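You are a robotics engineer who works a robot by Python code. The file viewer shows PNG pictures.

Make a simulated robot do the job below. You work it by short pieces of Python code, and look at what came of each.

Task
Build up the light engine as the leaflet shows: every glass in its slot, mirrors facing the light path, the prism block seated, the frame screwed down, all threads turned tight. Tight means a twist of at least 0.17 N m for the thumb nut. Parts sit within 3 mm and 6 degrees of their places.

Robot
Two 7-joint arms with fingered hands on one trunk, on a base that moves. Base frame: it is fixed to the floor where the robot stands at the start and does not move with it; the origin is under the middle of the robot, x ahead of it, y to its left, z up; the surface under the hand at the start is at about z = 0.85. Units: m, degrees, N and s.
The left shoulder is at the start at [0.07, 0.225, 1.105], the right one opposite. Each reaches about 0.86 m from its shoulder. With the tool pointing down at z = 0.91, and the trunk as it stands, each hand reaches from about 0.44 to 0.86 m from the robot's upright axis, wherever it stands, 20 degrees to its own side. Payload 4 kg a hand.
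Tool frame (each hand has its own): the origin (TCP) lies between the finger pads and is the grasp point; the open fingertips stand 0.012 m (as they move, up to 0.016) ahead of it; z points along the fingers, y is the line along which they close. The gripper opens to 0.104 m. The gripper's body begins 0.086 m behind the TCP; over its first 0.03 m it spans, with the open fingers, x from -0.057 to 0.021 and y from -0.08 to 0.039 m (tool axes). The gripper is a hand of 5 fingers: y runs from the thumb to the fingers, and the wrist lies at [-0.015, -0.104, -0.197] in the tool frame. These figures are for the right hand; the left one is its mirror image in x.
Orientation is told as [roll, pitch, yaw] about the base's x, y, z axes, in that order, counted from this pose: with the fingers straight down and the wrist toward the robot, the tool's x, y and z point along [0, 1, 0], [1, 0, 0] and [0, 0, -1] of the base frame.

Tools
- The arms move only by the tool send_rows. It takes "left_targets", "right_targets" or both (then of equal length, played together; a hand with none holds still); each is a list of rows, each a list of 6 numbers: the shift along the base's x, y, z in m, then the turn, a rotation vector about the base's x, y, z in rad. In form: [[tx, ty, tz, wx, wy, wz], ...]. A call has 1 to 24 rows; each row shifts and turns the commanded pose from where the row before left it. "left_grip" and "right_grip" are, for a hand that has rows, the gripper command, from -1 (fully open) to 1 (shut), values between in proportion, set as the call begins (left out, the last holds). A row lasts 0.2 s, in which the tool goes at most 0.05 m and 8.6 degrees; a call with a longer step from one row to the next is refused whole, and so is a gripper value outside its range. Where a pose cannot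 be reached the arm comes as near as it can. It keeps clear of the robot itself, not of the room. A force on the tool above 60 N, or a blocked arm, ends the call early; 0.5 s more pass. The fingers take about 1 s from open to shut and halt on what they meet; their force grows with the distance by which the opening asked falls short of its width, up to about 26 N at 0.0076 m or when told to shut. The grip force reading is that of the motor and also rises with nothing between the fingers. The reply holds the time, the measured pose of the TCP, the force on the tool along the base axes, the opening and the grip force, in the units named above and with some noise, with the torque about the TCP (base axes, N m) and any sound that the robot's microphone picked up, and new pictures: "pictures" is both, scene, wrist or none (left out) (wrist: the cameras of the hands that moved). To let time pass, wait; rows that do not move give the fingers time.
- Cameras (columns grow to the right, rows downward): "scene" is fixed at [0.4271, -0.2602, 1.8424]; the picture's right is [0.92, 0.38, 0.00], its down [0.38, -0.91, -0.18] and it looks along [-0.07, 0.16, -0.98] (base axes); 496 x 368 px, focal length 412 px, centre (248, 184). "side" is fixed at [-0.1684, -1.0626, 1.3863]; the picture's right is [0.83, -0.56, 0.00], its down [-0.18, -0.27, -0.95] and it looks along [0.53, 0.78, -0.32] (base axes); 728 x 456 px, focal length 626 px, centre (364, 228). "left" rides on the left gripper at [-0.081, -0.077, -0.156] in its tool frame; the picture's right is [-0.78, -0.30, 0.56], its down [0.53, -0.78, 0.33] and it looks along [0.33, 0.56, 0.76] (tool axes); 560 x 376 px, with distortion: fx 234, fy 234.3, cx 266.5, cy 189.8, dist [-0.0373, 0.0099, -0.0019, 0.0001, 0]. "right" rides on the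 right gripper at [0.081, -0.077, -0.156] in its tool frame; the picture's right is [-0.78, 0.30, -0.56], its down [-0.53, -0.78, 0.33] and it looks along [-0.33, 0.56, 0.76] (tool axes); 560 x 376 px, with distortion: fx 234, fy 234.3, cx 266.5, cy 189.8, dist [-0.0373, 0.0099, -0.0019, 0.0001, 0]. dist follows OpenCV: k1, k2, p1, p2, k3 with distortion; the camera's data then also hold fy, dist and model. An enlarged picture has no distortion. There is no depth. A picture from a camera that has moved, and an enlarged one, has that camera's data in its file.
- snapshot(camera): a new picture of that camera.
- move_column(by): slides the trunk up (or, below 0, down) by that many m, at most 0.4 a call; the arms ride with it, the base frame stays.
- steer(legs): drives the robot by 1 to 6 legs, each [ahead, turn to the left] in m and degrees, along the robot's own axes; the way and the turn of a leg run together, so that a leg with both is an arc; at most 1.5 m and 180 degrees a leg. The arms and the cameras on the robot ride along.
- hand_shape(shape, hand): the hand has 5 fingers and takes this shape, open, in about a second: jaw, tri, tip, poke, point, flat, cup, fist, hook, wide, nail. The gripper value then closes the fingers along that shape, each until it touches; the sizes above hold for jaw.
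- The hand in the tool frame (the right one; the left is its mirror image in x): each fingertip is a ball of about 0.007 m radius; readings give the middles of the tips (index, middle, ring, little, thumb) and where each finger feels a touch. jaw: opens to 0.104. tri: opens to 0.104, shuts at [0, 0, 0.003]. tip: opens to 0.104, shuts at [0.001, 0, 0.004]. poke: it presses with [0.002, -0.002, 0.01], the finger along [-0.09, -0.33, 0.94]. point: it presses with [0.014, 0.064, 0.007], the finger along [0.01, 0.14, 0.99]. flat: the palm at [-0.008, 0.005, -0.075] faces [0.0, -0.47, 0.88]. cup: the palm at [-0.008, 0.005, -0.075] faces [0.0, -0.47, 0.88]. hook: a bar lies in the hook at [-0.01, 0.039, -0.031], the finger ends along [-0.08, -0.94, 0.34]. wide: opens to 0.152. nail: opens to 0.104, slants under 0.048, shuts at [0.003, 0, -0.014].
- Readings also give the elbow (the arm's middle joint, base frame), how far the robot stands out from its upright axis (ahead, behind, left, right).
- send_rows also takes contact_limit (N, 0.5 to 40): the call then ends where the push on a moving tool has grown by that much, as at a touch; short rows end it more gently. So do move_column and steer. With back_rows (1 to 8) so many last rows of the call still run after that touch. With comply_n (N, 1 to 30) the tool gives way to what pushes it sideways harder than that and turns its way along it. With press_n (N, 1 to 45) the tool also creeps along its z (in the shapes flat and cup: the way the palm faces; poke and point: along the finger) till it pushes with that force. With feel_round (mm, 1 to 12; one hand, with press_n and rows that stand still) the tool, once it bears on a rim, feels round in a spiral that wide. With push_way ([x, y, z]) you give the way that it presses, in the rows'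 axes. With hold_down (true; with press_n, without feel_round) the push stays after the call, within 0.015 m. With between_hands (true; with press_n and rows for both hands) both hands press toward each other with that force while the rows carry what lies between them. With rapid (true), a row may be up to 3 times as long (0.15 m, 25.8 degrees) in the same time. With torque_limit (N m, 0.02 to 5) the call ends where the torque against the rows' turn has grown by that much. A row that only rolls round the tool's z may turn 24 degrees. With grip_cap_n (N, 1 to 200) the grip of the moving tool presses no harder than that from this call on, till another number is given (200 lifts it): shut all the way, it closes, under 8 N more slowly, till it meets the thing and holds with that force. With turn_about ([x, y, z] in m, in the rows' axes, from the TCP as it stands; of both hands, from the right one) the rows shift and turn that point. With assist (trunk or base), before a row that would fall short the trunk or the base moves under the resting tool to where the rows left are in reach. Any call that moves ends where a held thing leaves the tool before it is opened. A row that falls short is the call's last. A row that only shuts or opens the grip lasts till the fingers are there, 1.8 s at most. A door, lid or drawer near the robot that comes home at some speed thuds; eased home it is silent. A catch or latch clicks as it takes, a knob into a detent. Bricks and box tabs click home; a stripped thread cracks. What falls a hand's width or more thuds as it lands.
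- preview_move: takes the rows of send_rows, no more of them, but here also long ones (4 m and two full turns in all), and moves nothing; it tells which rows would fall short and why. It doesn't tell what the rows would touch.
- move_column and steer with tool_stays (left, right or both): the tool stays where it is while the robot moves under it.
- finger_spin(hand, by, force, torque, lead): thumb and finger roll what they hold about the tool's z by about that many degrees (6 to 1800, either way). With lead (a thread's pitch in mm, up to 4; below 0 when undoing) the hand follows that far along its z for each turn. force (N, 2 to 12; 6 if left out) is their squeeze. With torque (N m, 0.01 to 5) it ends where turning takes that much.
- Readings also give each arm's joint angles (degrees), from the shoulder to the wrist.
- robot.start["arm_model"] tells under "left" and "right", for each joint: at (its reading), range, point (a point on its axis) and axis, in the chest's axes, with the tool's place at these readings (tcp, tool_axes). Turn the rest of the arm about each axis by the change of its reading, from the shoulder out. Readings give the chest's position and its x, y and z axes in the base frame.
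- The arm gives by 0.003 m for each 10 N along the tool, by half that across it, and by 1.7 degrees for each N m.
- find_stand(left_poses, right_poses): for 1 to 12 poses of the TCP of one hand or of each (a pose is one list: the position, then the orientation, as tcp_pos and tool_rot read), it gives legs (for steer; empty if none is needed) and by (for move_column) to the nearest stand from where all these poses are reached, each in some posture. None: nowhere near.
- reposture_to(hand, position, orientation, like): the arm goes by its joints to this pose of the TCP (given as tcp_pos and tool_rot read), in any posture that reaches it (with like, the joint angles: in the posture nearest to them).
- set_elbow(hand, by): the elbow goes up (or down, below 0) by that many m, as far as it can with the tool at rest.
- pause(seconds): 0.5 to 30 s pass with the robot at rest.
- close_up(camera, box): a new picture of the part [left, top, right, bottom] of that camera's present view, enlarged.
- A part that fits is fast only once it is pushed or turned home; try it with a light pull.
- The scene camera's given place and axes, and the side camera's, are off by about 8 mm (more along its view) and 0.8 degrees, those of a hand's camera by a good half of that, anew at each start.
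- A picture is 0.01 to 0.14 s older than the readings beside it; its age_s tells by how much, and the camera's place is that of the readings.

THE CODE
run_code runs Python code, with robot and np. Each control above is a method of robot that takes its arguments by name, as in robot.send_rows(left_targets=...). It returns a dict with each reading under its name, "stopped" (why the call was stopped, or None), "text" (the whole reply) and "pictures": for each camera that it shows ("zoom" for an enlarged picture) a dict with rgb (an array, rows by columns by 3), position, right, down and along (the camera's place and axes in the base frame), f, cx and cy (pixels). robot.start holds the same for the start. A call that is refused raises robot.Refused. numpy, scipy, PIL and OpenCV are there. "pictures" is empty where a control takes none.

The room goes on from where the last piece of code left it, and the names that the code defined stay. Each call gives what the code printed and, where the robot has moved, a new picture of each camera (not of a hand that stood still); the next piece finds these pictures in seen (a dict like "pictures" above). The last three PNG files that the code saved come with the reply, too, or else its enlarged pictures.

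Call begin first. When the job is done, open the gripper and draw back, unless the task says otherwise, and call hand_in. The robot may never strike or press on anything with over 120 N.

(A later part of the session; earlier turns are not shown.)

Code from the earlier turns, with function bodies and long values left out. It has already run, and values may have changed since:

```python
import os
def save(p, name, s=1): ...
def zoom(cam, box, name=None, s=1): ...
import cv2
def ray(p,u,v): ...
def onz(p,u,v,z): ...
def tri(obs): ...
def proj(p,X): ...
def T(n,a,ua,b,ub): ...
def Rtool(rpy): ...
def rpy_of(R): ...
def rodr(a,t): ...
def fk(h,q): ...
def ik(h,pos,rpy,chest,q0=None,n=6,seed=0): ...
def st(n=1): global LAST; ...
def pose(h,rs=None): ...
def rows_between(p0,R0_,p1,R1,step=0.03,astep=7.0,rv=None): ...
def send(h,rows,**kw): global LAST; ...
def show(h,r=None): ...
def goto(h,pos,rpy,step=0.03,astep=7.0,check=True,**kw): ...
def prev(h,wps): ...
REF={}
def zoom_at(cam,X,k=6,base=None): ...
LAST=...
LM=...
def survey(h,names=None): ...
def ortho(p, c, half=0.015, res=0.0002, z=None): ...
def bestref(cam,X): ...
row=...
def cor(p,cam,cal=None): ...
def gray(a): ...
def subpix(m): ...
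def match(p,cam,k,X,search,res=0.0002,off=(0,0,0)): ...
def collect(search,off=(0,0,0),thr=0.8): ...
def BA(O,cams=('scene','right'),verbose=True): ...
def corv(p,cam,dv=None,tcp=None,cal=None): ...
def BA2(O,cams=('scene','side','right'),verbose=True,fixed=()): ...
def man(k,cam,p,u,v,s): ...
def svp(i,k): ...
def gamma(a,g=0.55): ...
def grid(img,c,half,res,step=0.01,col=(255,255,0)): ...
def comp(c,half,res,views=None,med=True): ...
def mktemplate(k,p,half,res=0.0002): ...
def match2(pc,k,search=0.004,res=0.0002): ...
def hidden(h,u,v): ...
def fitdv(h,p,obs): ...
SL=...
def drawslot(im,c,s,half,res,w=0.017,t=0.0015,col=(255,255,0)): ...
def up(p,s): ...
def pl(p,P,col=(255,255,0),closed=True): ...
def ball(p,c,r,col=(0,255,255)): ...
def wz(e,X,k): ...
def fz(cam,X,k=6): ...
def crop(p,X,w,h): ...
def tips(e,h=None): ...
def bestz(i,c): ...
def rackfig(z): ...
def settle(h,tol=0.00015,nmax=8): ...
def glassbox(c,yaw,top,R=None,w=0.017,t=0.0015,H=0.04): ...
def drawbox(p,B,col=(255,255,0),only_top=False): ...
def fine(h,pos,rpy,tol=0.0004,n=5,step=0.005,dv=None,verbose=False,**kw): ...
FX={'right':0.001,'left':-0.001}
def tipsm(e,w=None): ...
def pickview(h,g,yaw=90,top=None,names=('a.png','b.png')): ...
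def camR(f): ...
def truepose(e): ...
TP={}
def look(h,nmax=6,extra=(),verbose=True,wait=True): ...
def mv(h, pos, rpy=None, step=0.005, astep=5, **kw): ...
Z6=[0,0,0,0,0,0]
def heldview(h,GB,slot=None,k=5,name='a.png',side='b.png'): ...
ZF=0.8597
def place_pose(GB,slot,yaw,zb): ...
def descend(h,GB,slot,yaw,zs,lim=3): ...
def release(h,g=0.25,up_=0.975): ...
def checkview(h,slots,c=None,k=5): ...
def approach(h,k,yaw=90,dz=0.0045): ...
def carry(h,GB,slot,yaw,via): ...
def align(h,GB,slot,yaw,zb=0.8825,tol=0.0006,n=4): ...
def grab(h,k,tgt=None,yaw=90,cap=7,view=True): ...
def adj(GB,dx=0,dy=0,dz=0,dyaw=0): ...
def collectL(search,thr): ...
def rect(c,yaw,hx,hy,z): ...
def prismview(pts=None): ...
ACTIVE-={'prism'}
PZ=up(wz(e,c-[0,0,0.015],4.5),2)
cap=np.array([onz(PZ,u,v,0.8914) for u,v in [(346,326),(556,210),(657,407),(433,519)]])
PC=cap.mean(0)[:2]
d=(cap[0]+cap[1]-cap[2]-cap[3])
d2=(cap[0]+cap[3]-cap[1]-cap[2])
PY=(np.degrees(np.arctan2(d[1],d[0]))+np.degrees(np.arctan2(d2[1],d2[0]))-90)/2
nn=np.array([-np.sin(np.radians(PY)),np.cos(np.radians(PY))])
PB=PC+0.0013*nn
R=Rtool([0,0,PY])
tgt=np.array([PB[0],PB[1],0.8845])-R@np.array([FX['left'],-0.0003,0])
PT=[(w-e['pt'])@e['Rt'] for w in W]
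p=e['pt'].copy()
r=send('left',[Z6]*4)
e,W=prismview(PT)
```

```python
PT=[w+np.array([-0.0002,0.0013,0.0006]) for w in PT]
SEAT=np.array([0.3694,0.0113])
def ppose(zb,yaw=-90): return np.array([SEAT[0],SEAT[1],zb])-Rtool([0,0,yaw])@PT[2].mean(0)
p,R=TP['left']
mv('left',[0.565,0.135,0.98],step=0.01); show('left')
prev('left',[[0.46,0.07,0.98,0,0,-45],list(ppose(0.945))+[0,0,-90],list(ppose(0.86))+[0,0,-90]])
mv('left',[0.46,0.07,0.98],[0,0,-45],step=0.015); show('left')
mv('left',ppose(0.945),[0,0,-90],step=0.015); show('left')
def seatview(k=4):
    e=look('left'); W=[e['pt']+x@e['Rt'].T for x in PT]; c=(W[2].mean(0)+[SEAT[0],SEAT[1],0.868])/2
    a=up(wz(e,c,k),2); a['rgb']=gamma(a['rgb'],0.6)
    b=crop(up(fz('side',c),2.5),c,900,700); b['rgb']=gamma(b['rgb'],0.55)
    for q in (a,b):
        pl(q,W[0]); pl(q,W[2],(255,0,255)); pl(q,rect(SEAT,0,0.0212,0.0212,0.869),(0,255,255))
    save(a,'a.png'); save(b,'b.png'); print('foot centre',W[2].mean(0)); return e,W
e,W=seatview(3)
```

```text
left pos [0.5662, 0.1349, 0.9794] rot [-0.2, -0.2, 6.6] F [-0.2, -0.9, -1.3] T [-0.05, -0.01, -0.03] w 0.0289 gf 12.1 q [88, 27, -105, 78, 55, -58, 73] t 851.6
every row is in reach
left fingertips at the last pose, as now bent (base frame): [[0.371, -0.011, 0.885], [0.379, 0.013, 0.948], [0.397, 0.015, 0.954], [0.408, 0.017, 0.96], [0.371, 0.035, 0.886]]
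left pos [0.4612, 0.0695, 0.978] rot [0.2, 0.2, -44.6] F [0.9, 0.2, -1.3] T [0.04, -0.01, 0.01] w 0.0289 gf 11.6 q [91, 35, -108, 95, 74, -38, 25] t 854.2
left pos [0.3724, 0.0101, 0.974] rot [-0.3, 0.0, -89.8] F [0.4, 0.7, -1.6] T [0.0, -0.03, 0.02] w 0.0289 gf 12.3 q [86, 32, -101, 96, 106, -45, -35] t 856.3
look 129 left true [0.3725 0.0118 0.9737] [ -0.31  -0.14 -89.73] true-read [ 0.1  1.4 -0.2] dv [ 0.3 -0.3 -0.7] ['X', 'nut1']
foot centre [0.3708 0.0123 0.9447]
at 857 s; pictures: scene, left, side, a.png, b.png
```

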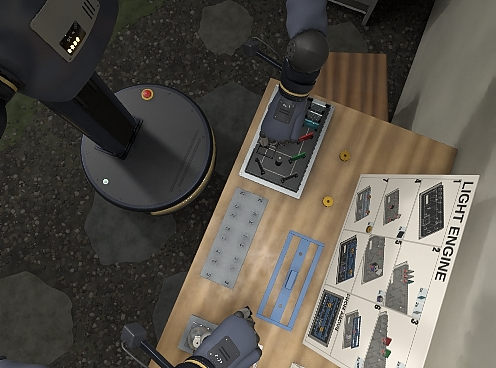

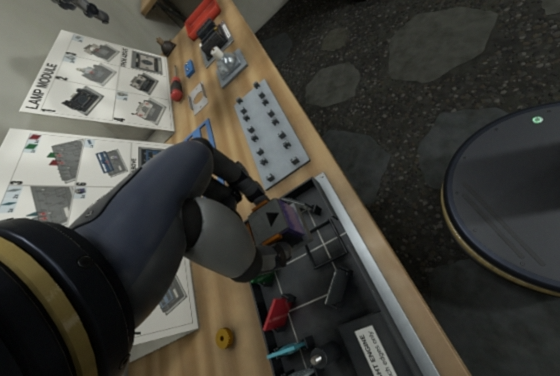

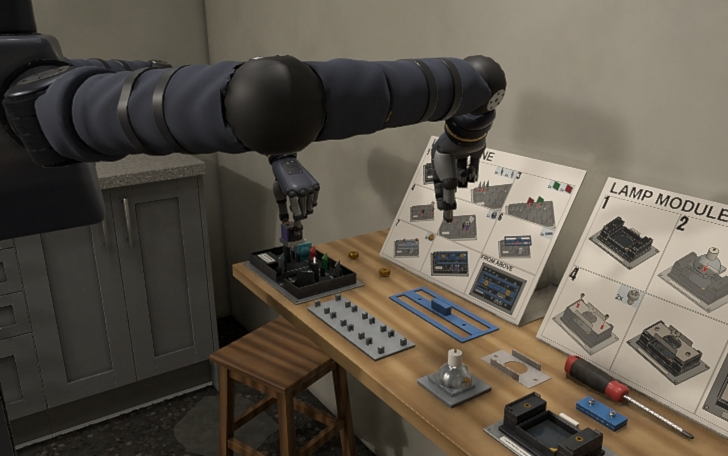

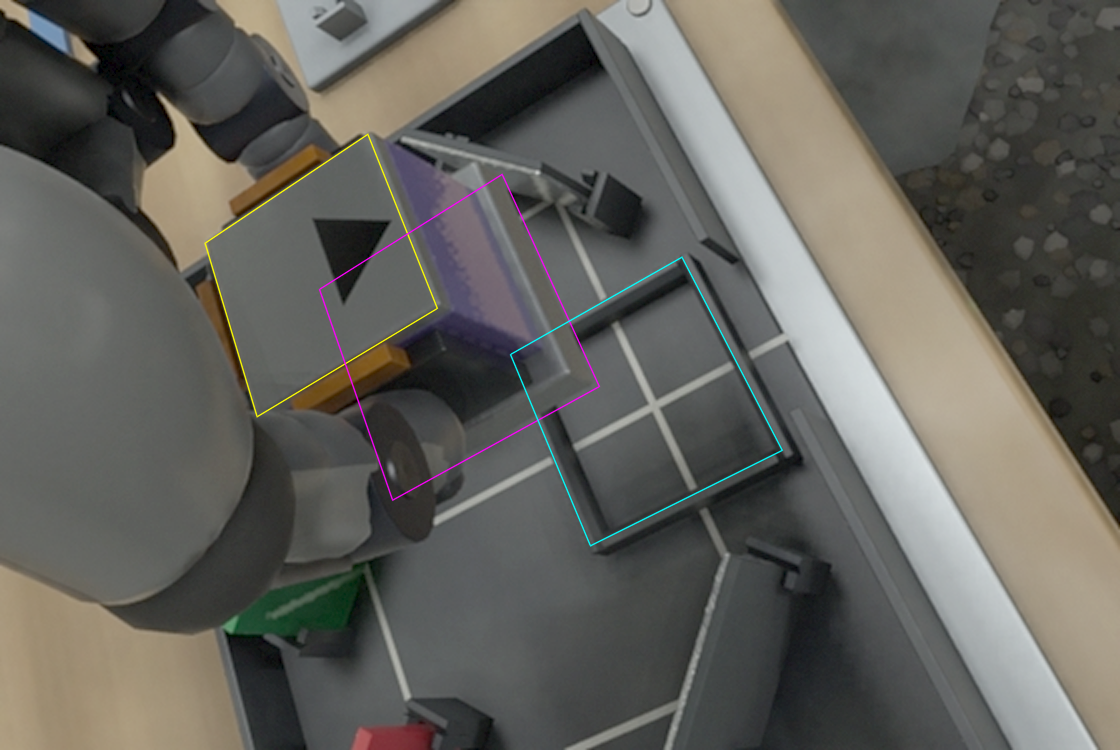

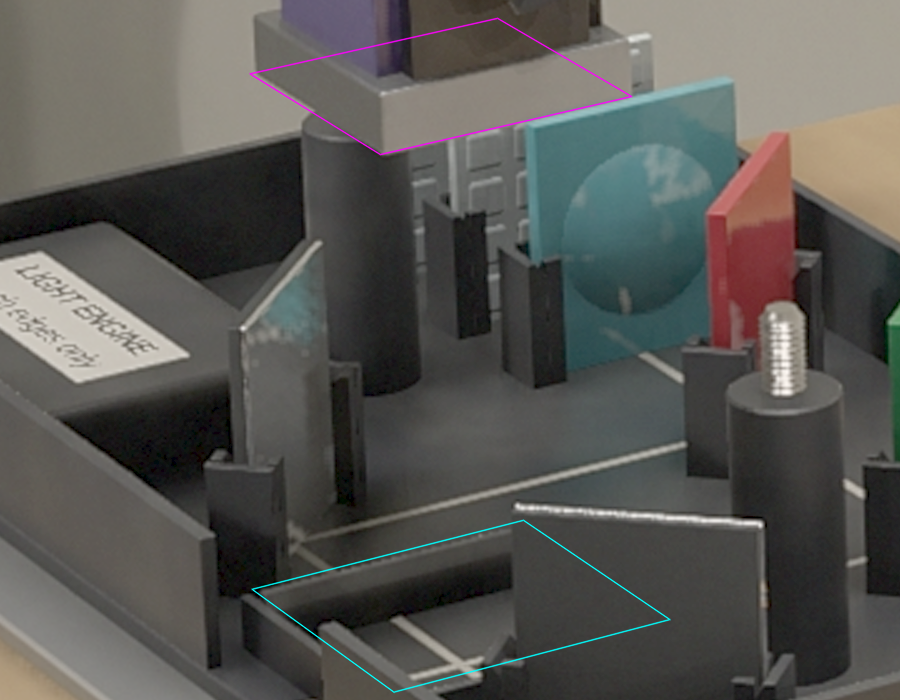

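```python
s=mv('left',ppose(0.905),[0,0,-90],step=0.005,contact_limit=3); look('left')
s=mv('left',ppose(0.873),[0,0,-90],step=0.003,contact_limit=2.5); show('left')
e,W=seatview(4)
```

```text
look 130 left true [0.3719 0.0108 0.933 ] [  0.07   0.14 -90.19] true-read [0.3 1.8 1.5] dv [0.2 0.5 0.1] ['nut1']
left pos [0.3714, 0.0103, 0.9012] rot [0.1, 0.2, -90.2] F [-0.5, 0.0, -0.6] T [0.0, -0.01, 0.02] w 0.0289 gf 12.2 q [79, 29, -104, 91, 103, -39, -40] t 862.0
look 131 left true [0.3708 0.0104 0.9019] [  0.1    0.06 -90.1 ] true-read [-0.6  0.1  0.6] dv [ 0.1 -0.3  0.2] ['nut1']
foot centre [0.3694 0.011  0.8729]
at 862 s; pictures: scene, left, side, a.png, b.png
```

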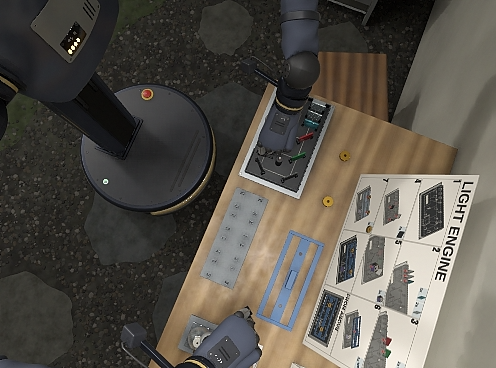

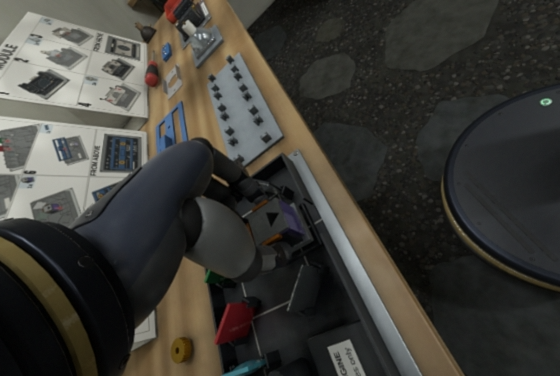

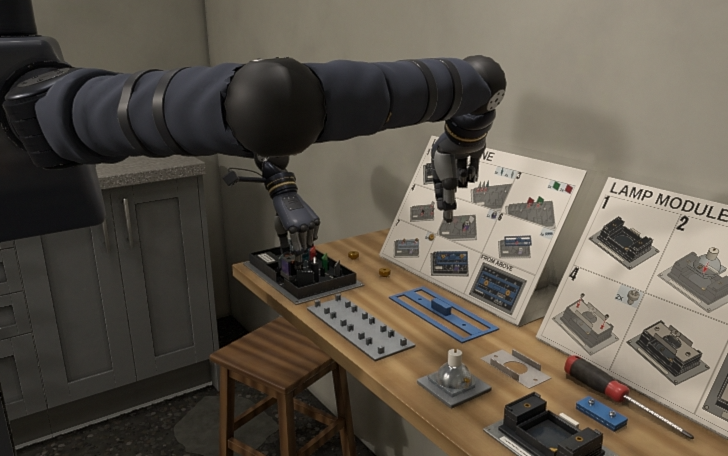

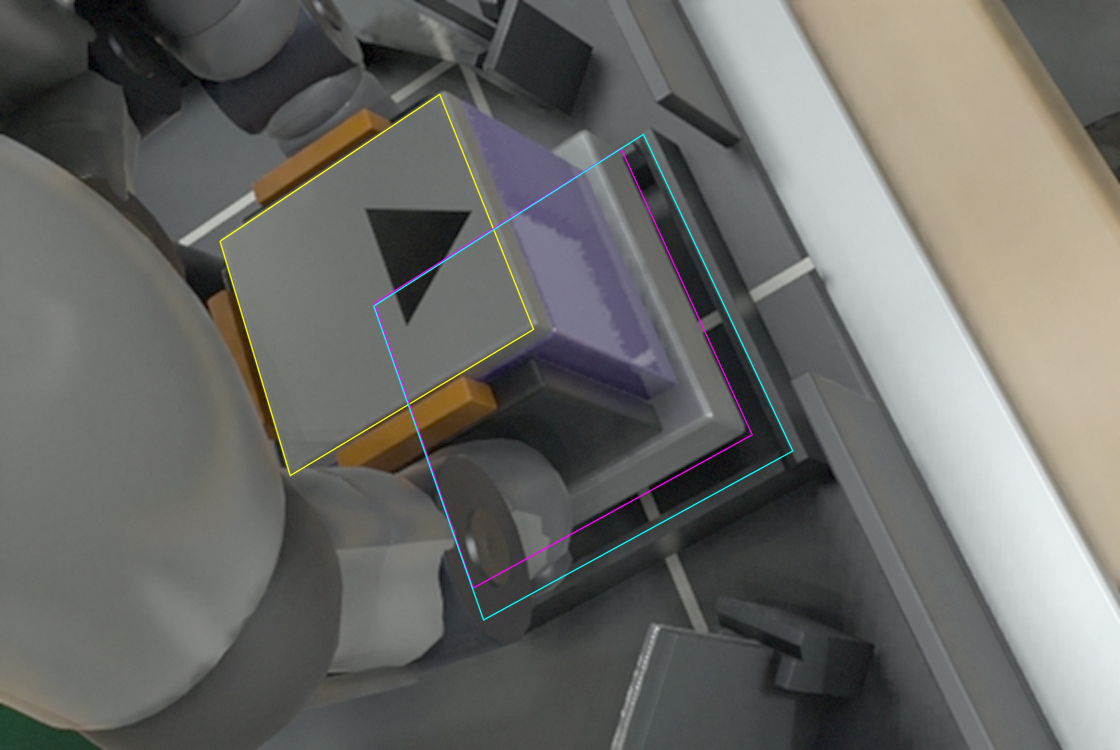

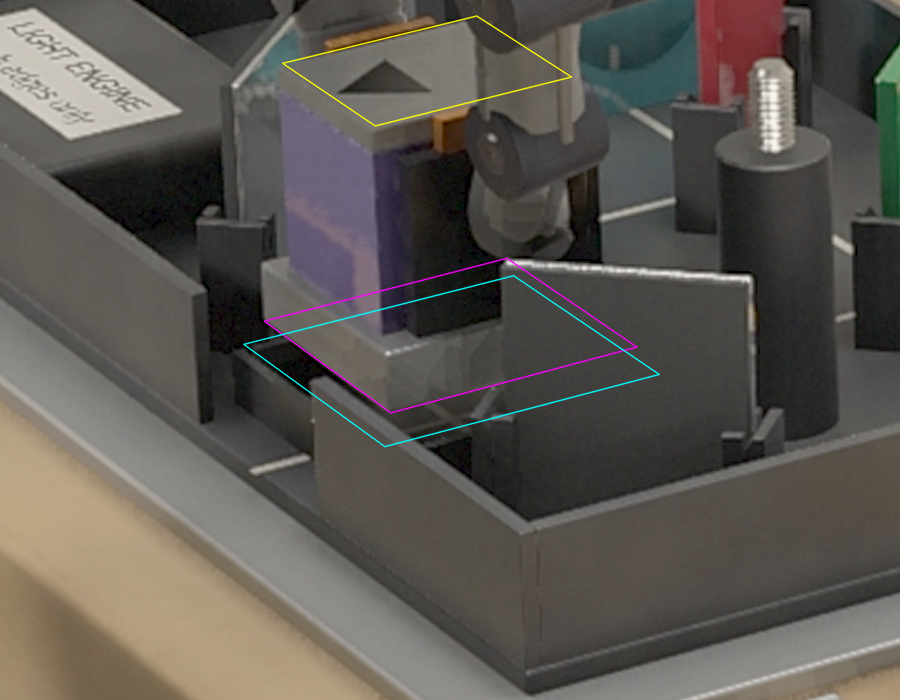

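```python
for zb in (0.8645,0.861,0.8595,0.8585):
    s=mv('left',ppose(zb),[0,0,-90],step=0.0015,contact_limit=2.5)
    r=robot.pause(seconds=0.8); LAST=r; print(zb,r['left_mean force'],r['left_tcp_pos'])
    if s or r['left_mean force'][2]>0.3: break
e,W=seatview(4)
```

```text
0.8645 [0.64, -0.24, -0.55] [0.3679, 0.01, 0.8922]
0.861 [0.21, -0.14, -1.18] [0.3706, 0.0108, 0.8904]
0.8595 [0.62, -0.35, -0.43] [0.3704, 0.0113, 0.8884]
0.8585 [0.03, 0.01, -0.44] [0.3704, 0.0113, 0.8884]
look 132 left true [0.3709 0.0113 0.8889] [  0.08   0.05 -89.61] true-read [0.5 0.  0.5] dv [0.2 0.6 0.1] ['nut1']
foot centre [0.3694 0.012  0.8599]
at 870 s; pictures: scene, left, side, a.png, b.png
```

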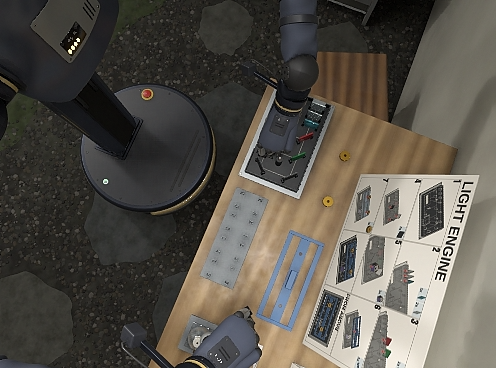

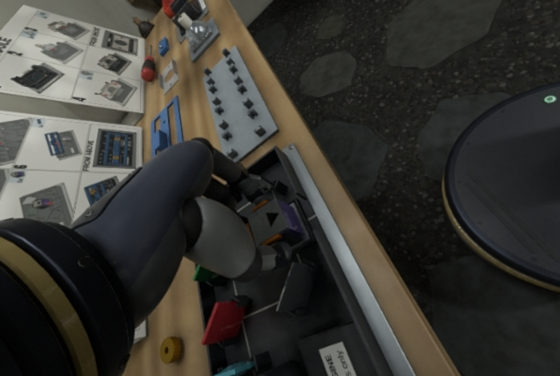

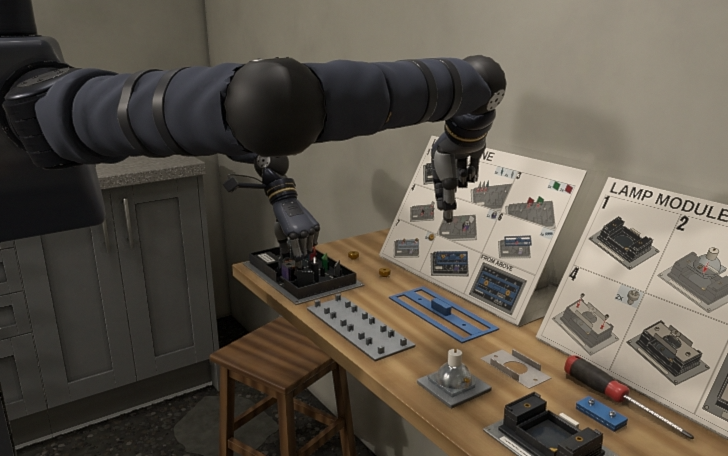

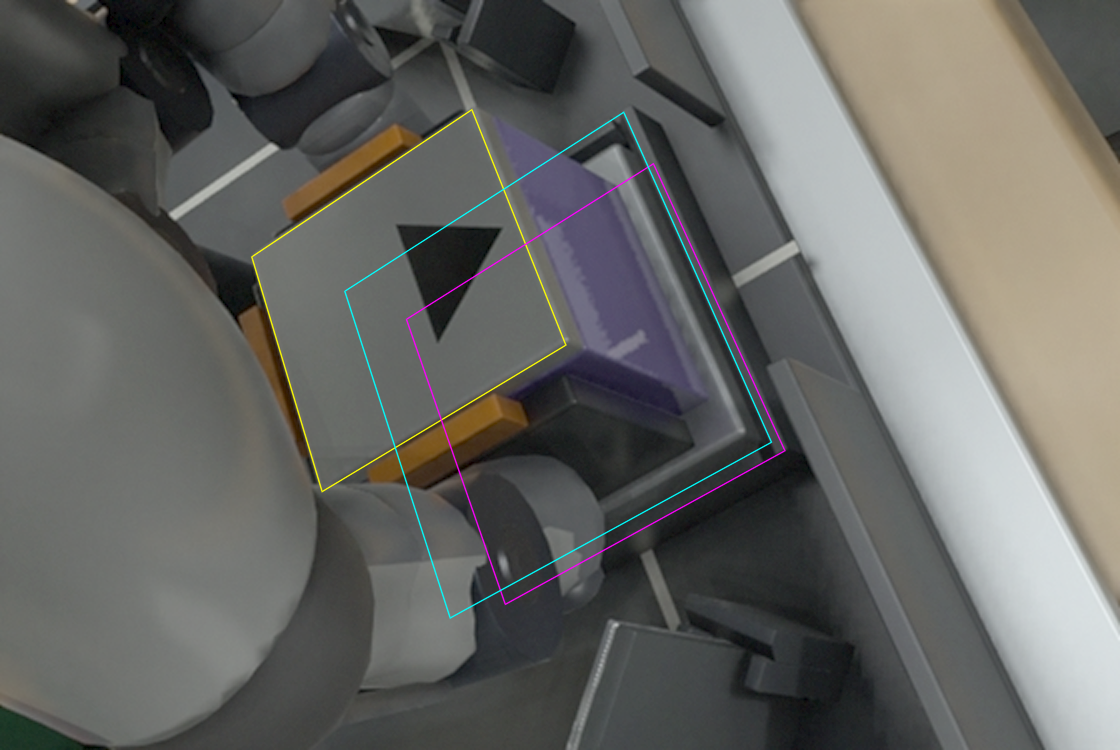

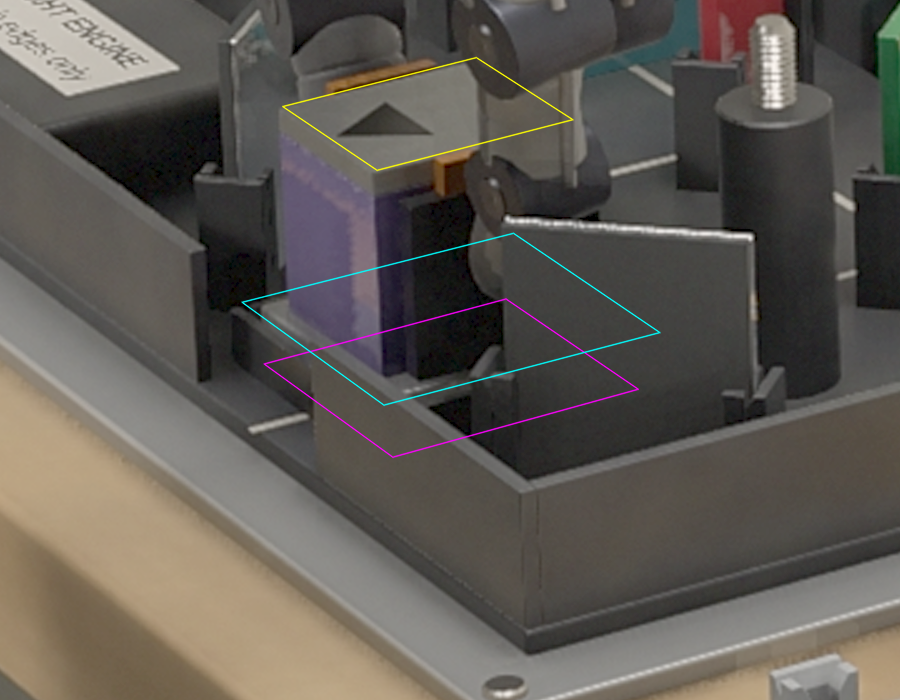

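```python
p,R=TP['left']
s=mv('left',p+[0,-0.0004,-0.002],step=0.001,contact_limit=2.5)
r=robot.pause(seconds=0.8); LAST=r; print(r['left_mean force'],r['left_tcp_pos'])
e=look('left')
release('left',0.22)
mv('left',[0.42,0.05,0.985],[0,0,-70],step=0.02)
e=look('left')
capc=SEAT-np.array([0.0013,0]); c=np.array([SEAT[0],SEAT[1],0.885])
a=up(wz(e,c,4),1.8); a['rgb']=gamma(a['rgb'],0.6)
b=crop(up(fz('side',c),2.2),c,900,650); b['rgb']=gamma(b['rgb'],0.55)
for q in (a,b):
    pl(q,rect(capc,-90,0.0138,0.015,0.8994))
    for s_ in ('mB','mC'): drawbox(q,glassbox(SL[s_],SL[s_][2],ZF+0.04),only_top=True)
save(a,'a.png'); save(b,'b.png')
```

```text
STOPPED stopped in row 2 (left hand): the force on the tool changed by as much as was asked; the commanded pose now lies on the row's line, as far along as the tool got
[0.2, -0.08, 0.84] [0.3705, 0.0112, 0.8882]
look 133 left true [0.3707 0.0106 0.8886] [  0.08   0.03 -89.64] true-read [ 0.2 -0.6  0.4] dv [0. 0. 0.] []
left pos [0.3706, 0.0098, 0.888] rot [0.1, 0.2, -89.7] F [-0.3, 0.4, -0.1] T [0.0, -0.01, 0.01] w 0.0392 gf 0.1 q [77, 29, -104, 90, 102, -38, -40] t 873.8
left pos [0.3712, 0.0094, 0.9756] rot [0.1, 0.2, -89.7] F [0.6, 0.5, 0.1] T [0.0, 0.02, 0.02] w 0.0392 gf 0.1 q [85, 32, -100, 96, 104, -45, -34] t 877.3
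look 134 left true [0.4195 0.0498 0.9852] [ -0.07   0.09 -70.44] true-read [-0.4  0.3  1.4] dv [0.4 0.3 0.1] ['label']
at 879 s; pictures: scene, left, side, a.png, b.png
```

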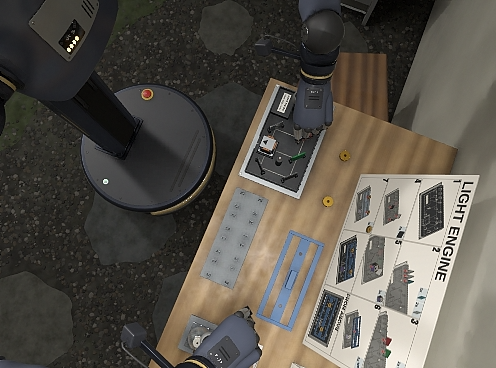

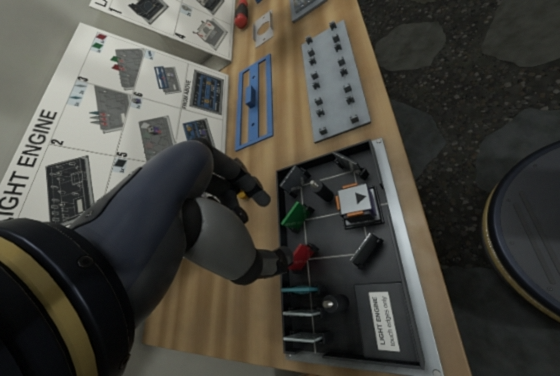

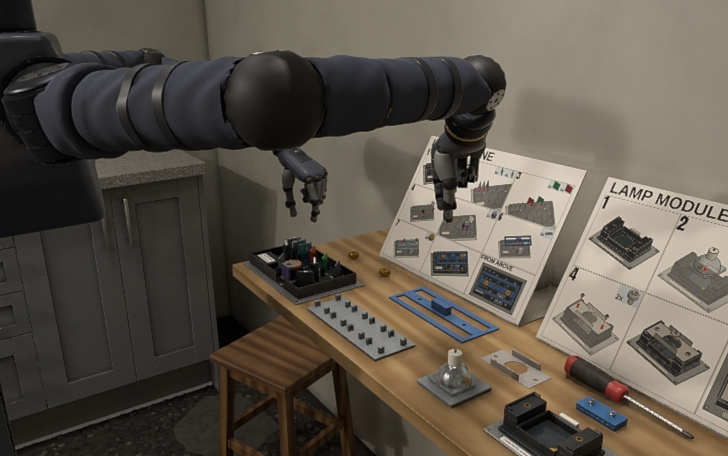

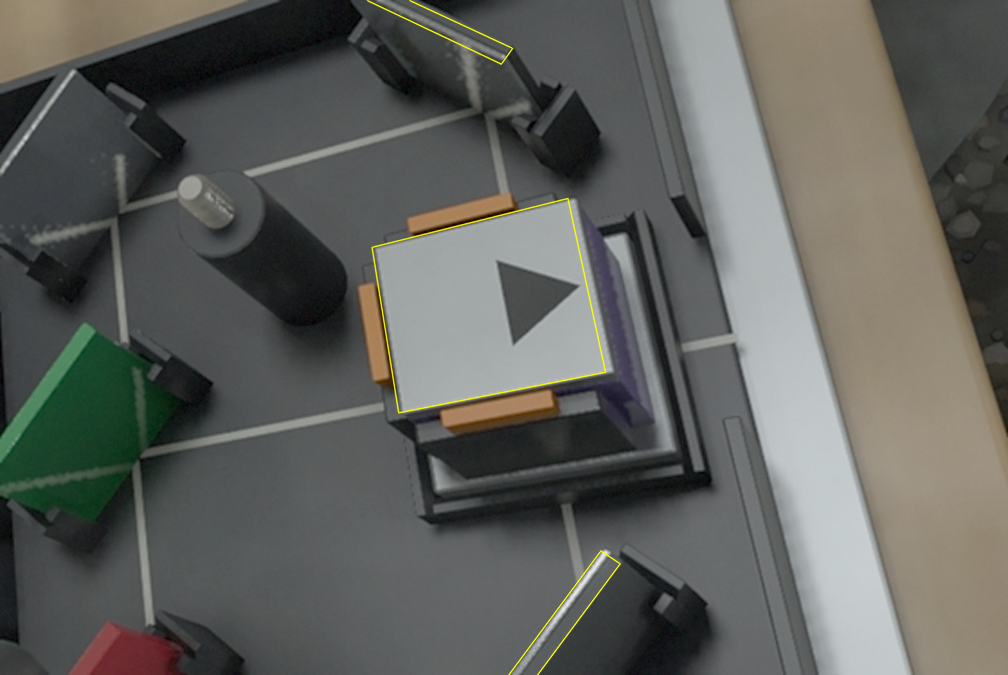

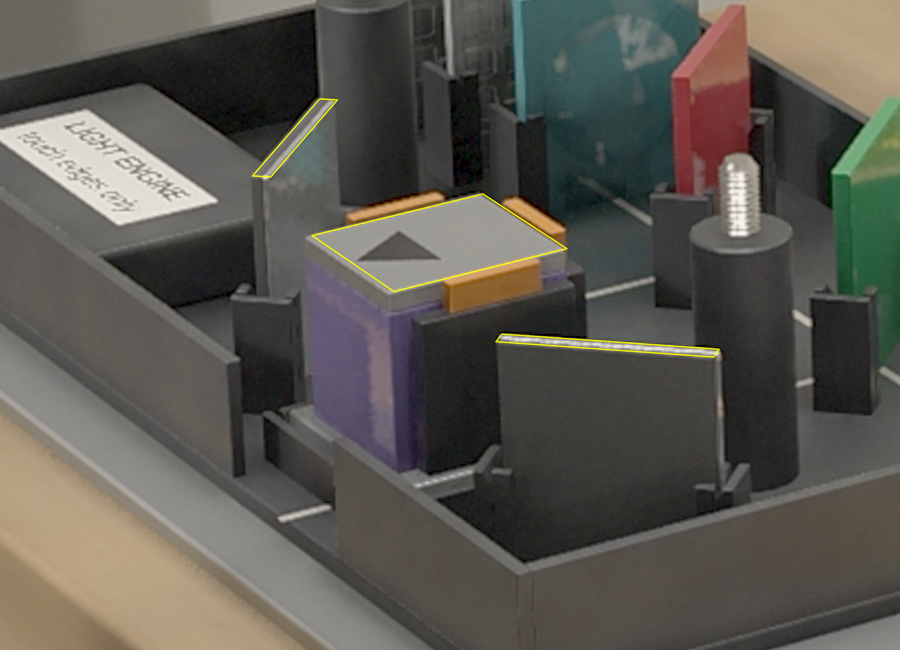

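```python
ACTIVE-={'X'}
# the seated prism's arrow becomes a landmark
pa=wz(e,c,5); LM['arrow']=np.array([0.3620,0.0113,0.8994])
mv('left',[0.40,0.2,1.03],[0,0,-60],step=0.025); mv('left',[0.40,0.36,1.08],[0,0,-50],step=0.025); show('left')
ps=fz('scene',LM['arrow']); mktemplate('arrow',ps,0.009); ACTIVE.add('arrow')
e=look('right')
mv('right',[0.52,-0.36,1.0],[0,0,20],step=0.025,grip=0.3); show('right'); e=look('right')
FZ1=wz(e,[0.5357,-0.198,0.8555],4); FZ2=wz(e,[0.5357,-0.262,0.865],4); FZ3=wz(e,[0.5357,-0.326,0.8555],4)
cF=np.array([0.5355,-0.262,0.8555])
top=np.maximum(ortho(cor(REF['scene'][11],'scene'),cF,(0.055,0.12),0.0002),ortho(cor(REF['scene'][12],'scene'),cF,(0.055,0.12),0.0002))
save(grid(top,cF,(0.055,0.12),0.0002),'a.png')
save(grid(ortho(wz(e,cF,1.6),cF,(0.055,0.12),0.0002),cF,(0.055,0.12),0.0002),'b.png')
save(up(FZ2,2),'c.png')
```

```text
left pos [0.4008, 0.3607, 1.0779] rot [-0.1, -0.2, -49.5] F [-1.2, 0.2, 0.5] T [-0.02, 0.01, 0.0] w 0.0392 gf 0.1 q [98, 77, -99, 98, 112, -56, -35] t 882.6
look 135 right true [ 0.4401 -0.3706  1.1002] [-0.12 -0.35 59.86] true-read [-1.5  0.6 -0.5] dv [-0.1  0.7 -1. ] ['arrow', 'nut2', 'nut1']
right pos [0.5204, -0.3612, 0.9998] rot [0.2, -0.1, 20.5] F [-0.3, 0.9, 0.2] T [0.04, -0.02, -0.02] w 0.0344 gf 0.0 q [100, 57, -120, 80, 101, -33, -1] t 885.2
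look 136 right true [ 0.5213 -0.3607  1.0016] [ 0.18 -0.01 19.83] true-read [0.6 0.3 1.8] dv [0. 0. 0.] []
at 886 s; pictures: scene, right, left, side, a.png, b.png, c.png
```

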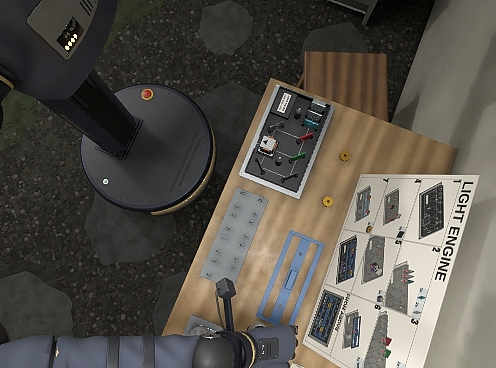

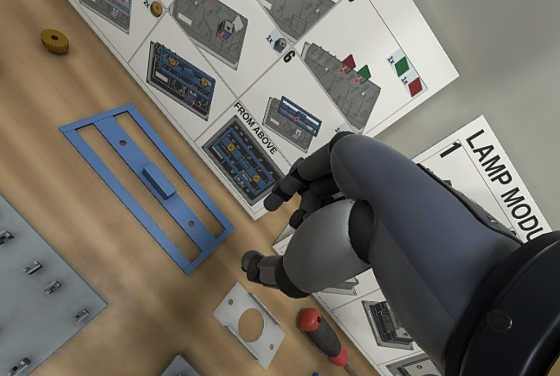

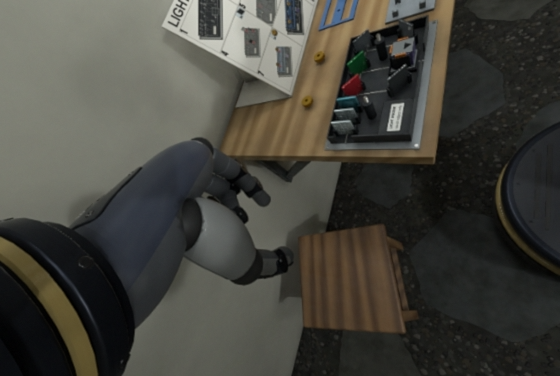

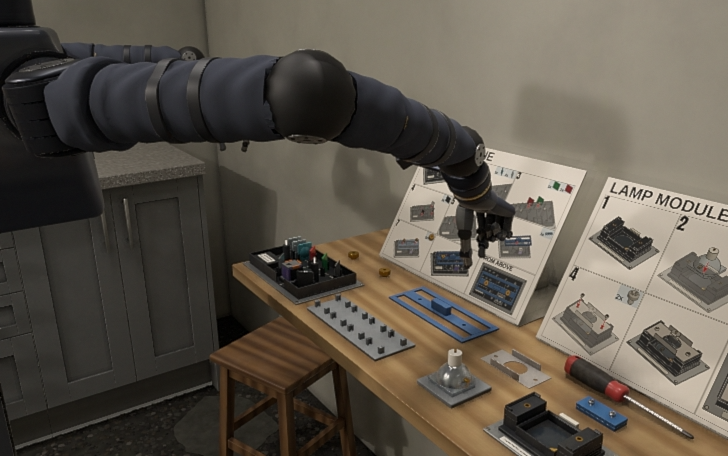

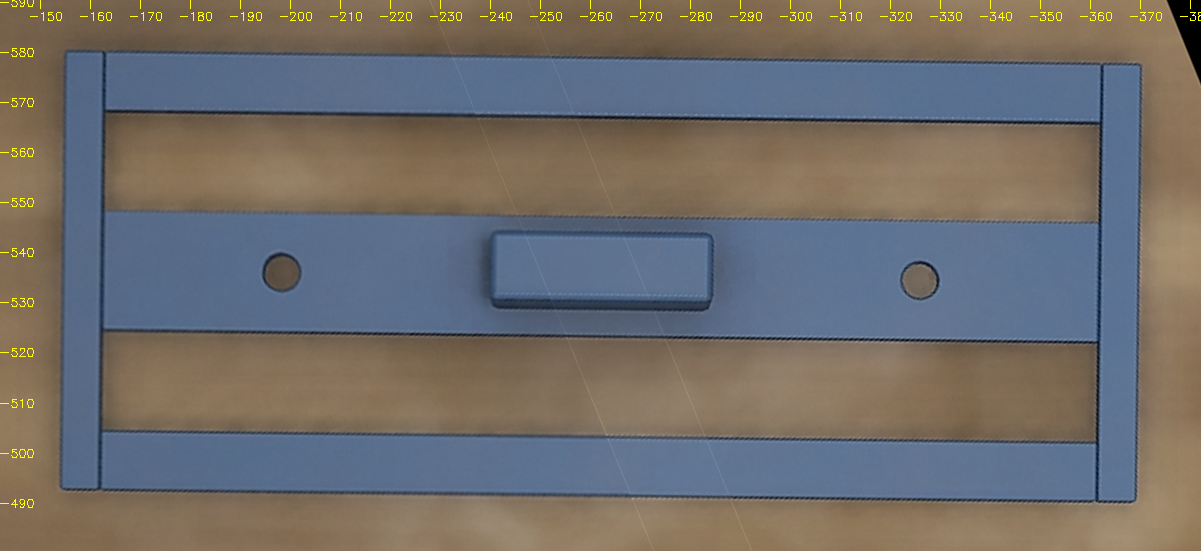

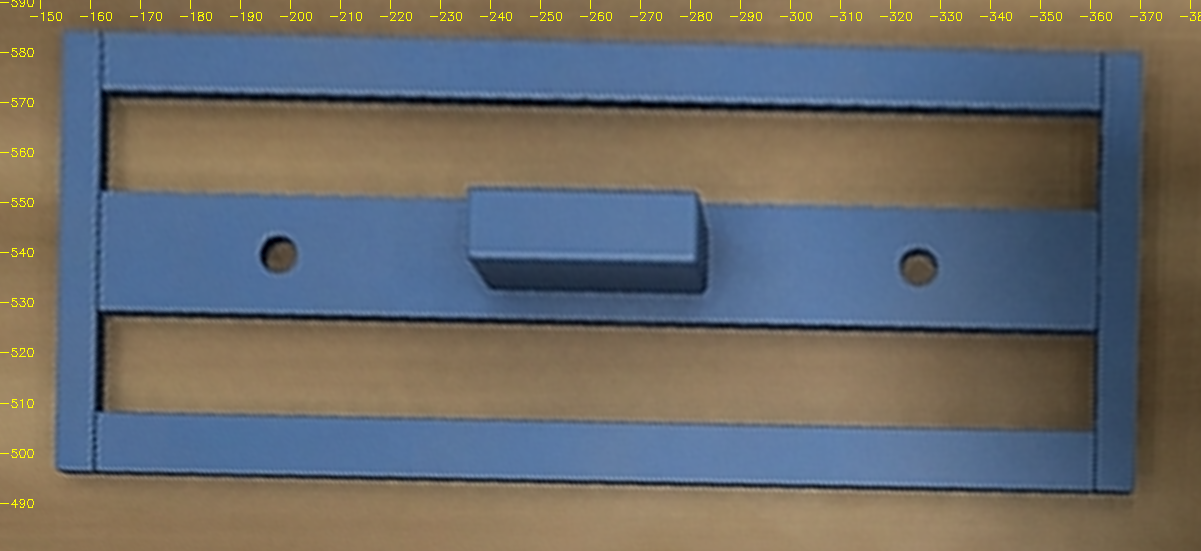

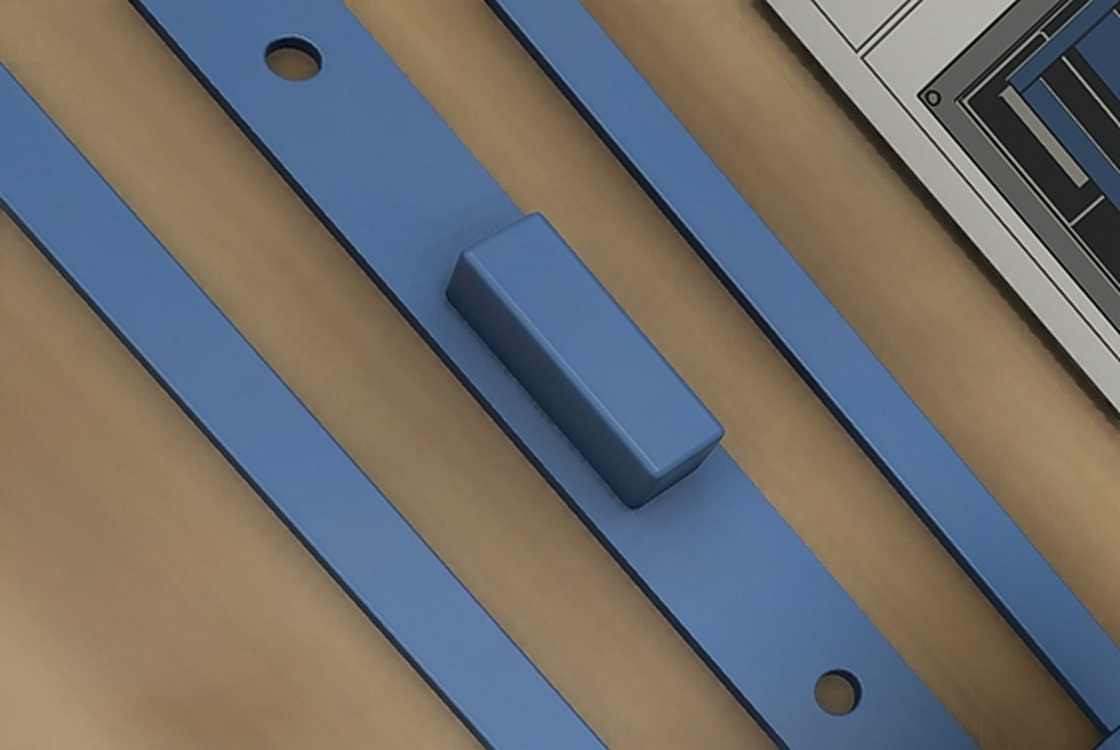

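```python
def blue(im):
    f=im.astype(np.float32); return cv2.GaussianBlur((f[...,2]-f[...,0])/(f.sum(2)+20),(0,0),1.0)
def findhole(p,c,half=0.009,res=0.0001):
    B=blue(ortho(p,c,half,res)); n=int(round(0.006/res)); yy,xx=np.mgrid[-n:n+1,-n:n+1]
    Tm=cv2.GaussianBlur((np.hypot(xx,yy)>0.0038/res).astype(np.float32),(0,0),1.5)
    m=cv2.matchTemplate(B,Tm,cv2.TM_CCOEFF_NORMED); j,i,s=subpix(m); k=half-n*res
    return np.array([c[0]+k-j*res,c[1]+k-i*res,c[2]]),s
H=[]
for c in ([0.5359,-0.1982,0.8555],[0.5343,-0.3259,0.8555]):
    q=fz('scene',c); h_,s=findhole(q,c,0.011); print(h_,s); H.append(h_)
# stud axes, from the posts' top faces
for k,c in (('stud1',[0.4073,0.1133,0.8997]),('stud2',[0.4073,-0.0147,0.8997])):
    ims=[gamma(ortho(q,c,0.011,0.00006),0.5).copy() for q in (fz('scene',c),bestz(12 if k=='stud1' else 3,np.array(c)),bestz(9,np.array(c)))]
    for im in ims: n=im.shape[0]//2; cv2.circle(im,(n,n),int(0.008/0.00006),(255,255,0),1)
    if k=='stud1': row=np.hstack(ims)
    else: save(np.vstack([row,np.hstack(ims)]),'a.png')
mv('right',[0.51,-0.27,0.98],[0,0,0],step=0.02)
LAST=robot.hand_shape(shape='tri',hand='right'); send('right',[Z6]*5,grip=0.45); show('right'); print(LAST['right_fingertips'])
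```

```text
[ 0.5357 -0.1985  0.8555] 0.9072975
[ 0.5343 -0.3258  0.8555] 0.9245278
right pos [0.5108, -0.2702, 0.9778] rot [-0.4, -0.1, 0.1] F [-0.9, -0.5, -0.2] T [-0.01, 0.03, 0.04] w 0.0288 gf 0.1 q [99, 48, -121, 94, 58, -43, 65] t 890.5
[[0.0086, 0.0206, 0.0041], [-0.0079, 0.0219, 0.0035], [-0.0256, -0.008, -0.0545], [-0.0366, -0.007, -0.0619], [0.0001, -0.0223, 0.0029]]
at 890 s; pictures: scene, right, side, a.png
```

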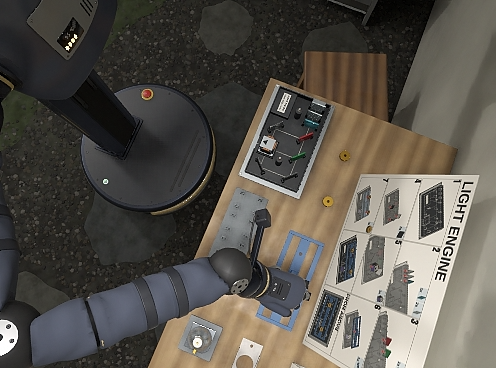

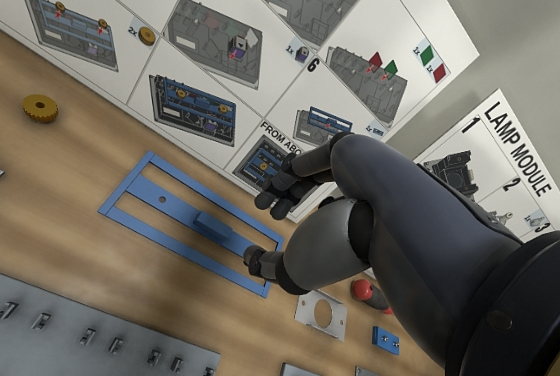

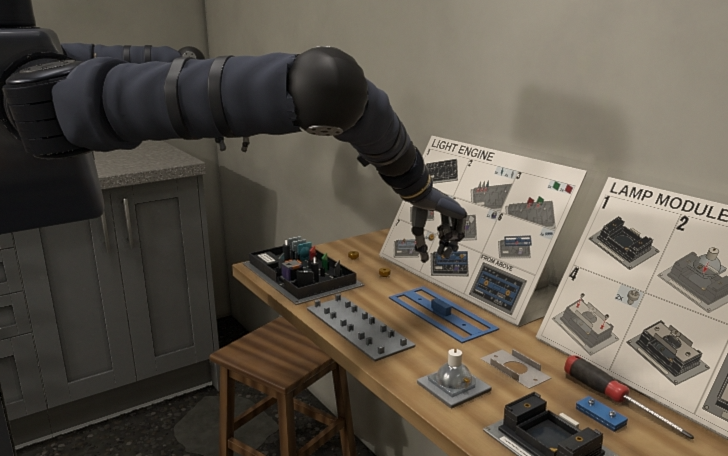

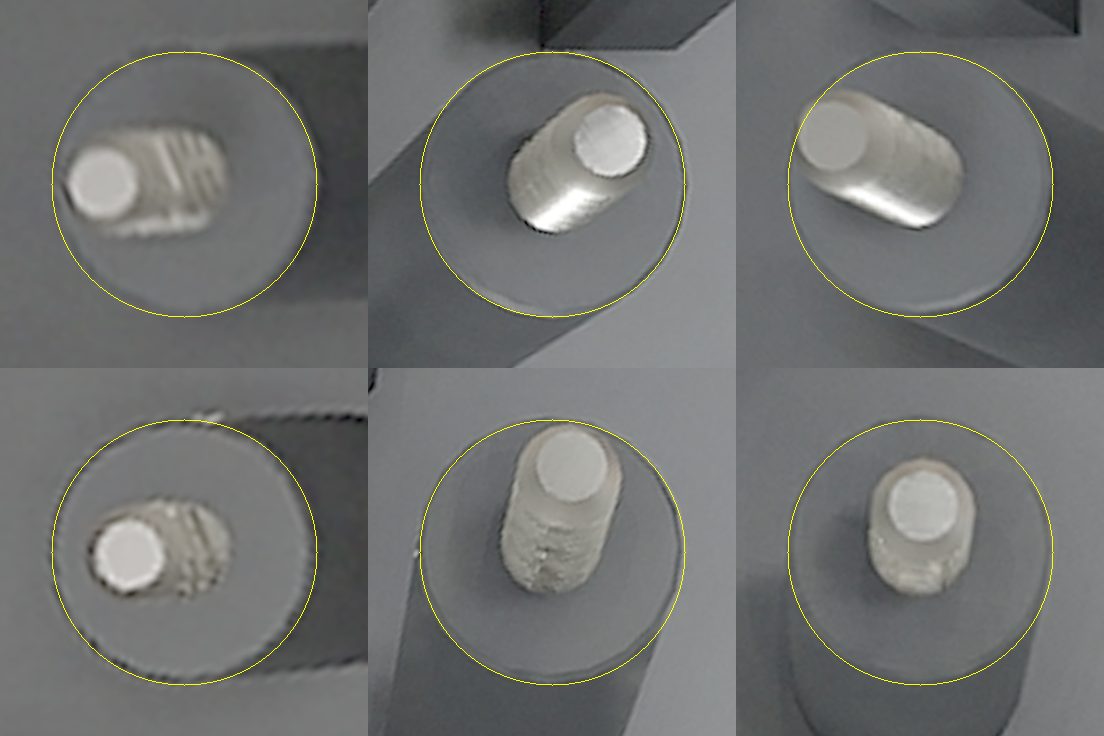

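```python
STUD=[np.array([0.4074,0.1133]),np.array([0.4074,-0.0146])]
FC=(H[0]+H[1])/2; FY=-0.65
def framepts(c,yaw):
    # outline, windows, holes, handle top; z of c = top of the plate
    z=c[2]; d=np.array([-np.sin(np.radians(yaw)),np.cos(np.radians(yaw)),0]); t=np.linspace(0,2*np.pi,24)[:,None]
    circ=np.hstack([np.cos(t),np.sin(t),0*t])*0.0038
    return [rect(c,yaw,0.044,0.108,z),rect(c,yaw,0.012,0.1,z),c+0.064*d+circ,c-0.064*d+circ,rect(c,yaw,0.007,0.022,z+0.016)]
FW=framepts(FC,FY)
tgt=np.array([FC[0]+0.0003,FC[1]-0.001,0.866])
prev('right',[list(tgt+[0,0,0.03])+[0,0,FY],list(tgt)+[0,0,FY]])
mv('right',tgt+[0,0,0.03],[0,0,FY],step=0.01); show('right'); st(2)
def frameview(Wf=None,FT=None,k=2.2,sidek=3.2,extra=None):
    e=look('right'); W=Wf if FT is None else [e['pt']+x@e['Rt'].T for x in FT]
    c=W[4].mean(0)+[0,0.035,-0.016]
    a=up(wz(e,c,k),2); a['rgb']=gamma(a['rgb'],0.75)
    b=up(fz('side',W[0].mean(0),sidek),1.6); b['rgb']=gamma(b['rgb'],0.65)
    for q in (a,b):
        for w in W: pl(q,w)
        for w in (extra or []): pl(q,w,(0,255,255))
    save(a,'a.png'); save(b,'b.png')
    h1=W[2][:-1].mean(0); hz=wz(e,h1,5); f,s=findhole(hz,h1); print('hole1 seen - model (mm)',np.round((f-h1)*1000,2),round(float(s),2))
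    return e,W,f-h1
e,W,dh=frameview(FW)
```

```text
every row is in reach
right fingertips at the last pose, as now bent (base frame): [[0.554, -0.254, 0.863], [0.555, -0.271, 0.863], [0.525, -0.288, 0.922], [0.525, -0.299, 0.929], [0.511, -0.263, 0.864]]
right pos [0.5347, -0.2632, 0.8961] rot [-0.3, 0.1, -0.3] F [-0.5, 0.0, -0.3] T [0.0, 0.01, 0.02] w 0.0288 gf 0.0 q [86, 41, -120, 80, 51, -36, 69] t 892.6
look 137 right true [ 0.534  -0.2636  0.8959] [-0.34  0.03 -0.42] true-read [-0.6 -0.3  0. ] dv [0. 0. 0.] []
hole1 seen - model (mm) [ 0.2  -0.77  0.  ] 0.86
at 894 s; pictures: scene, right, side, a.png, b.png
```

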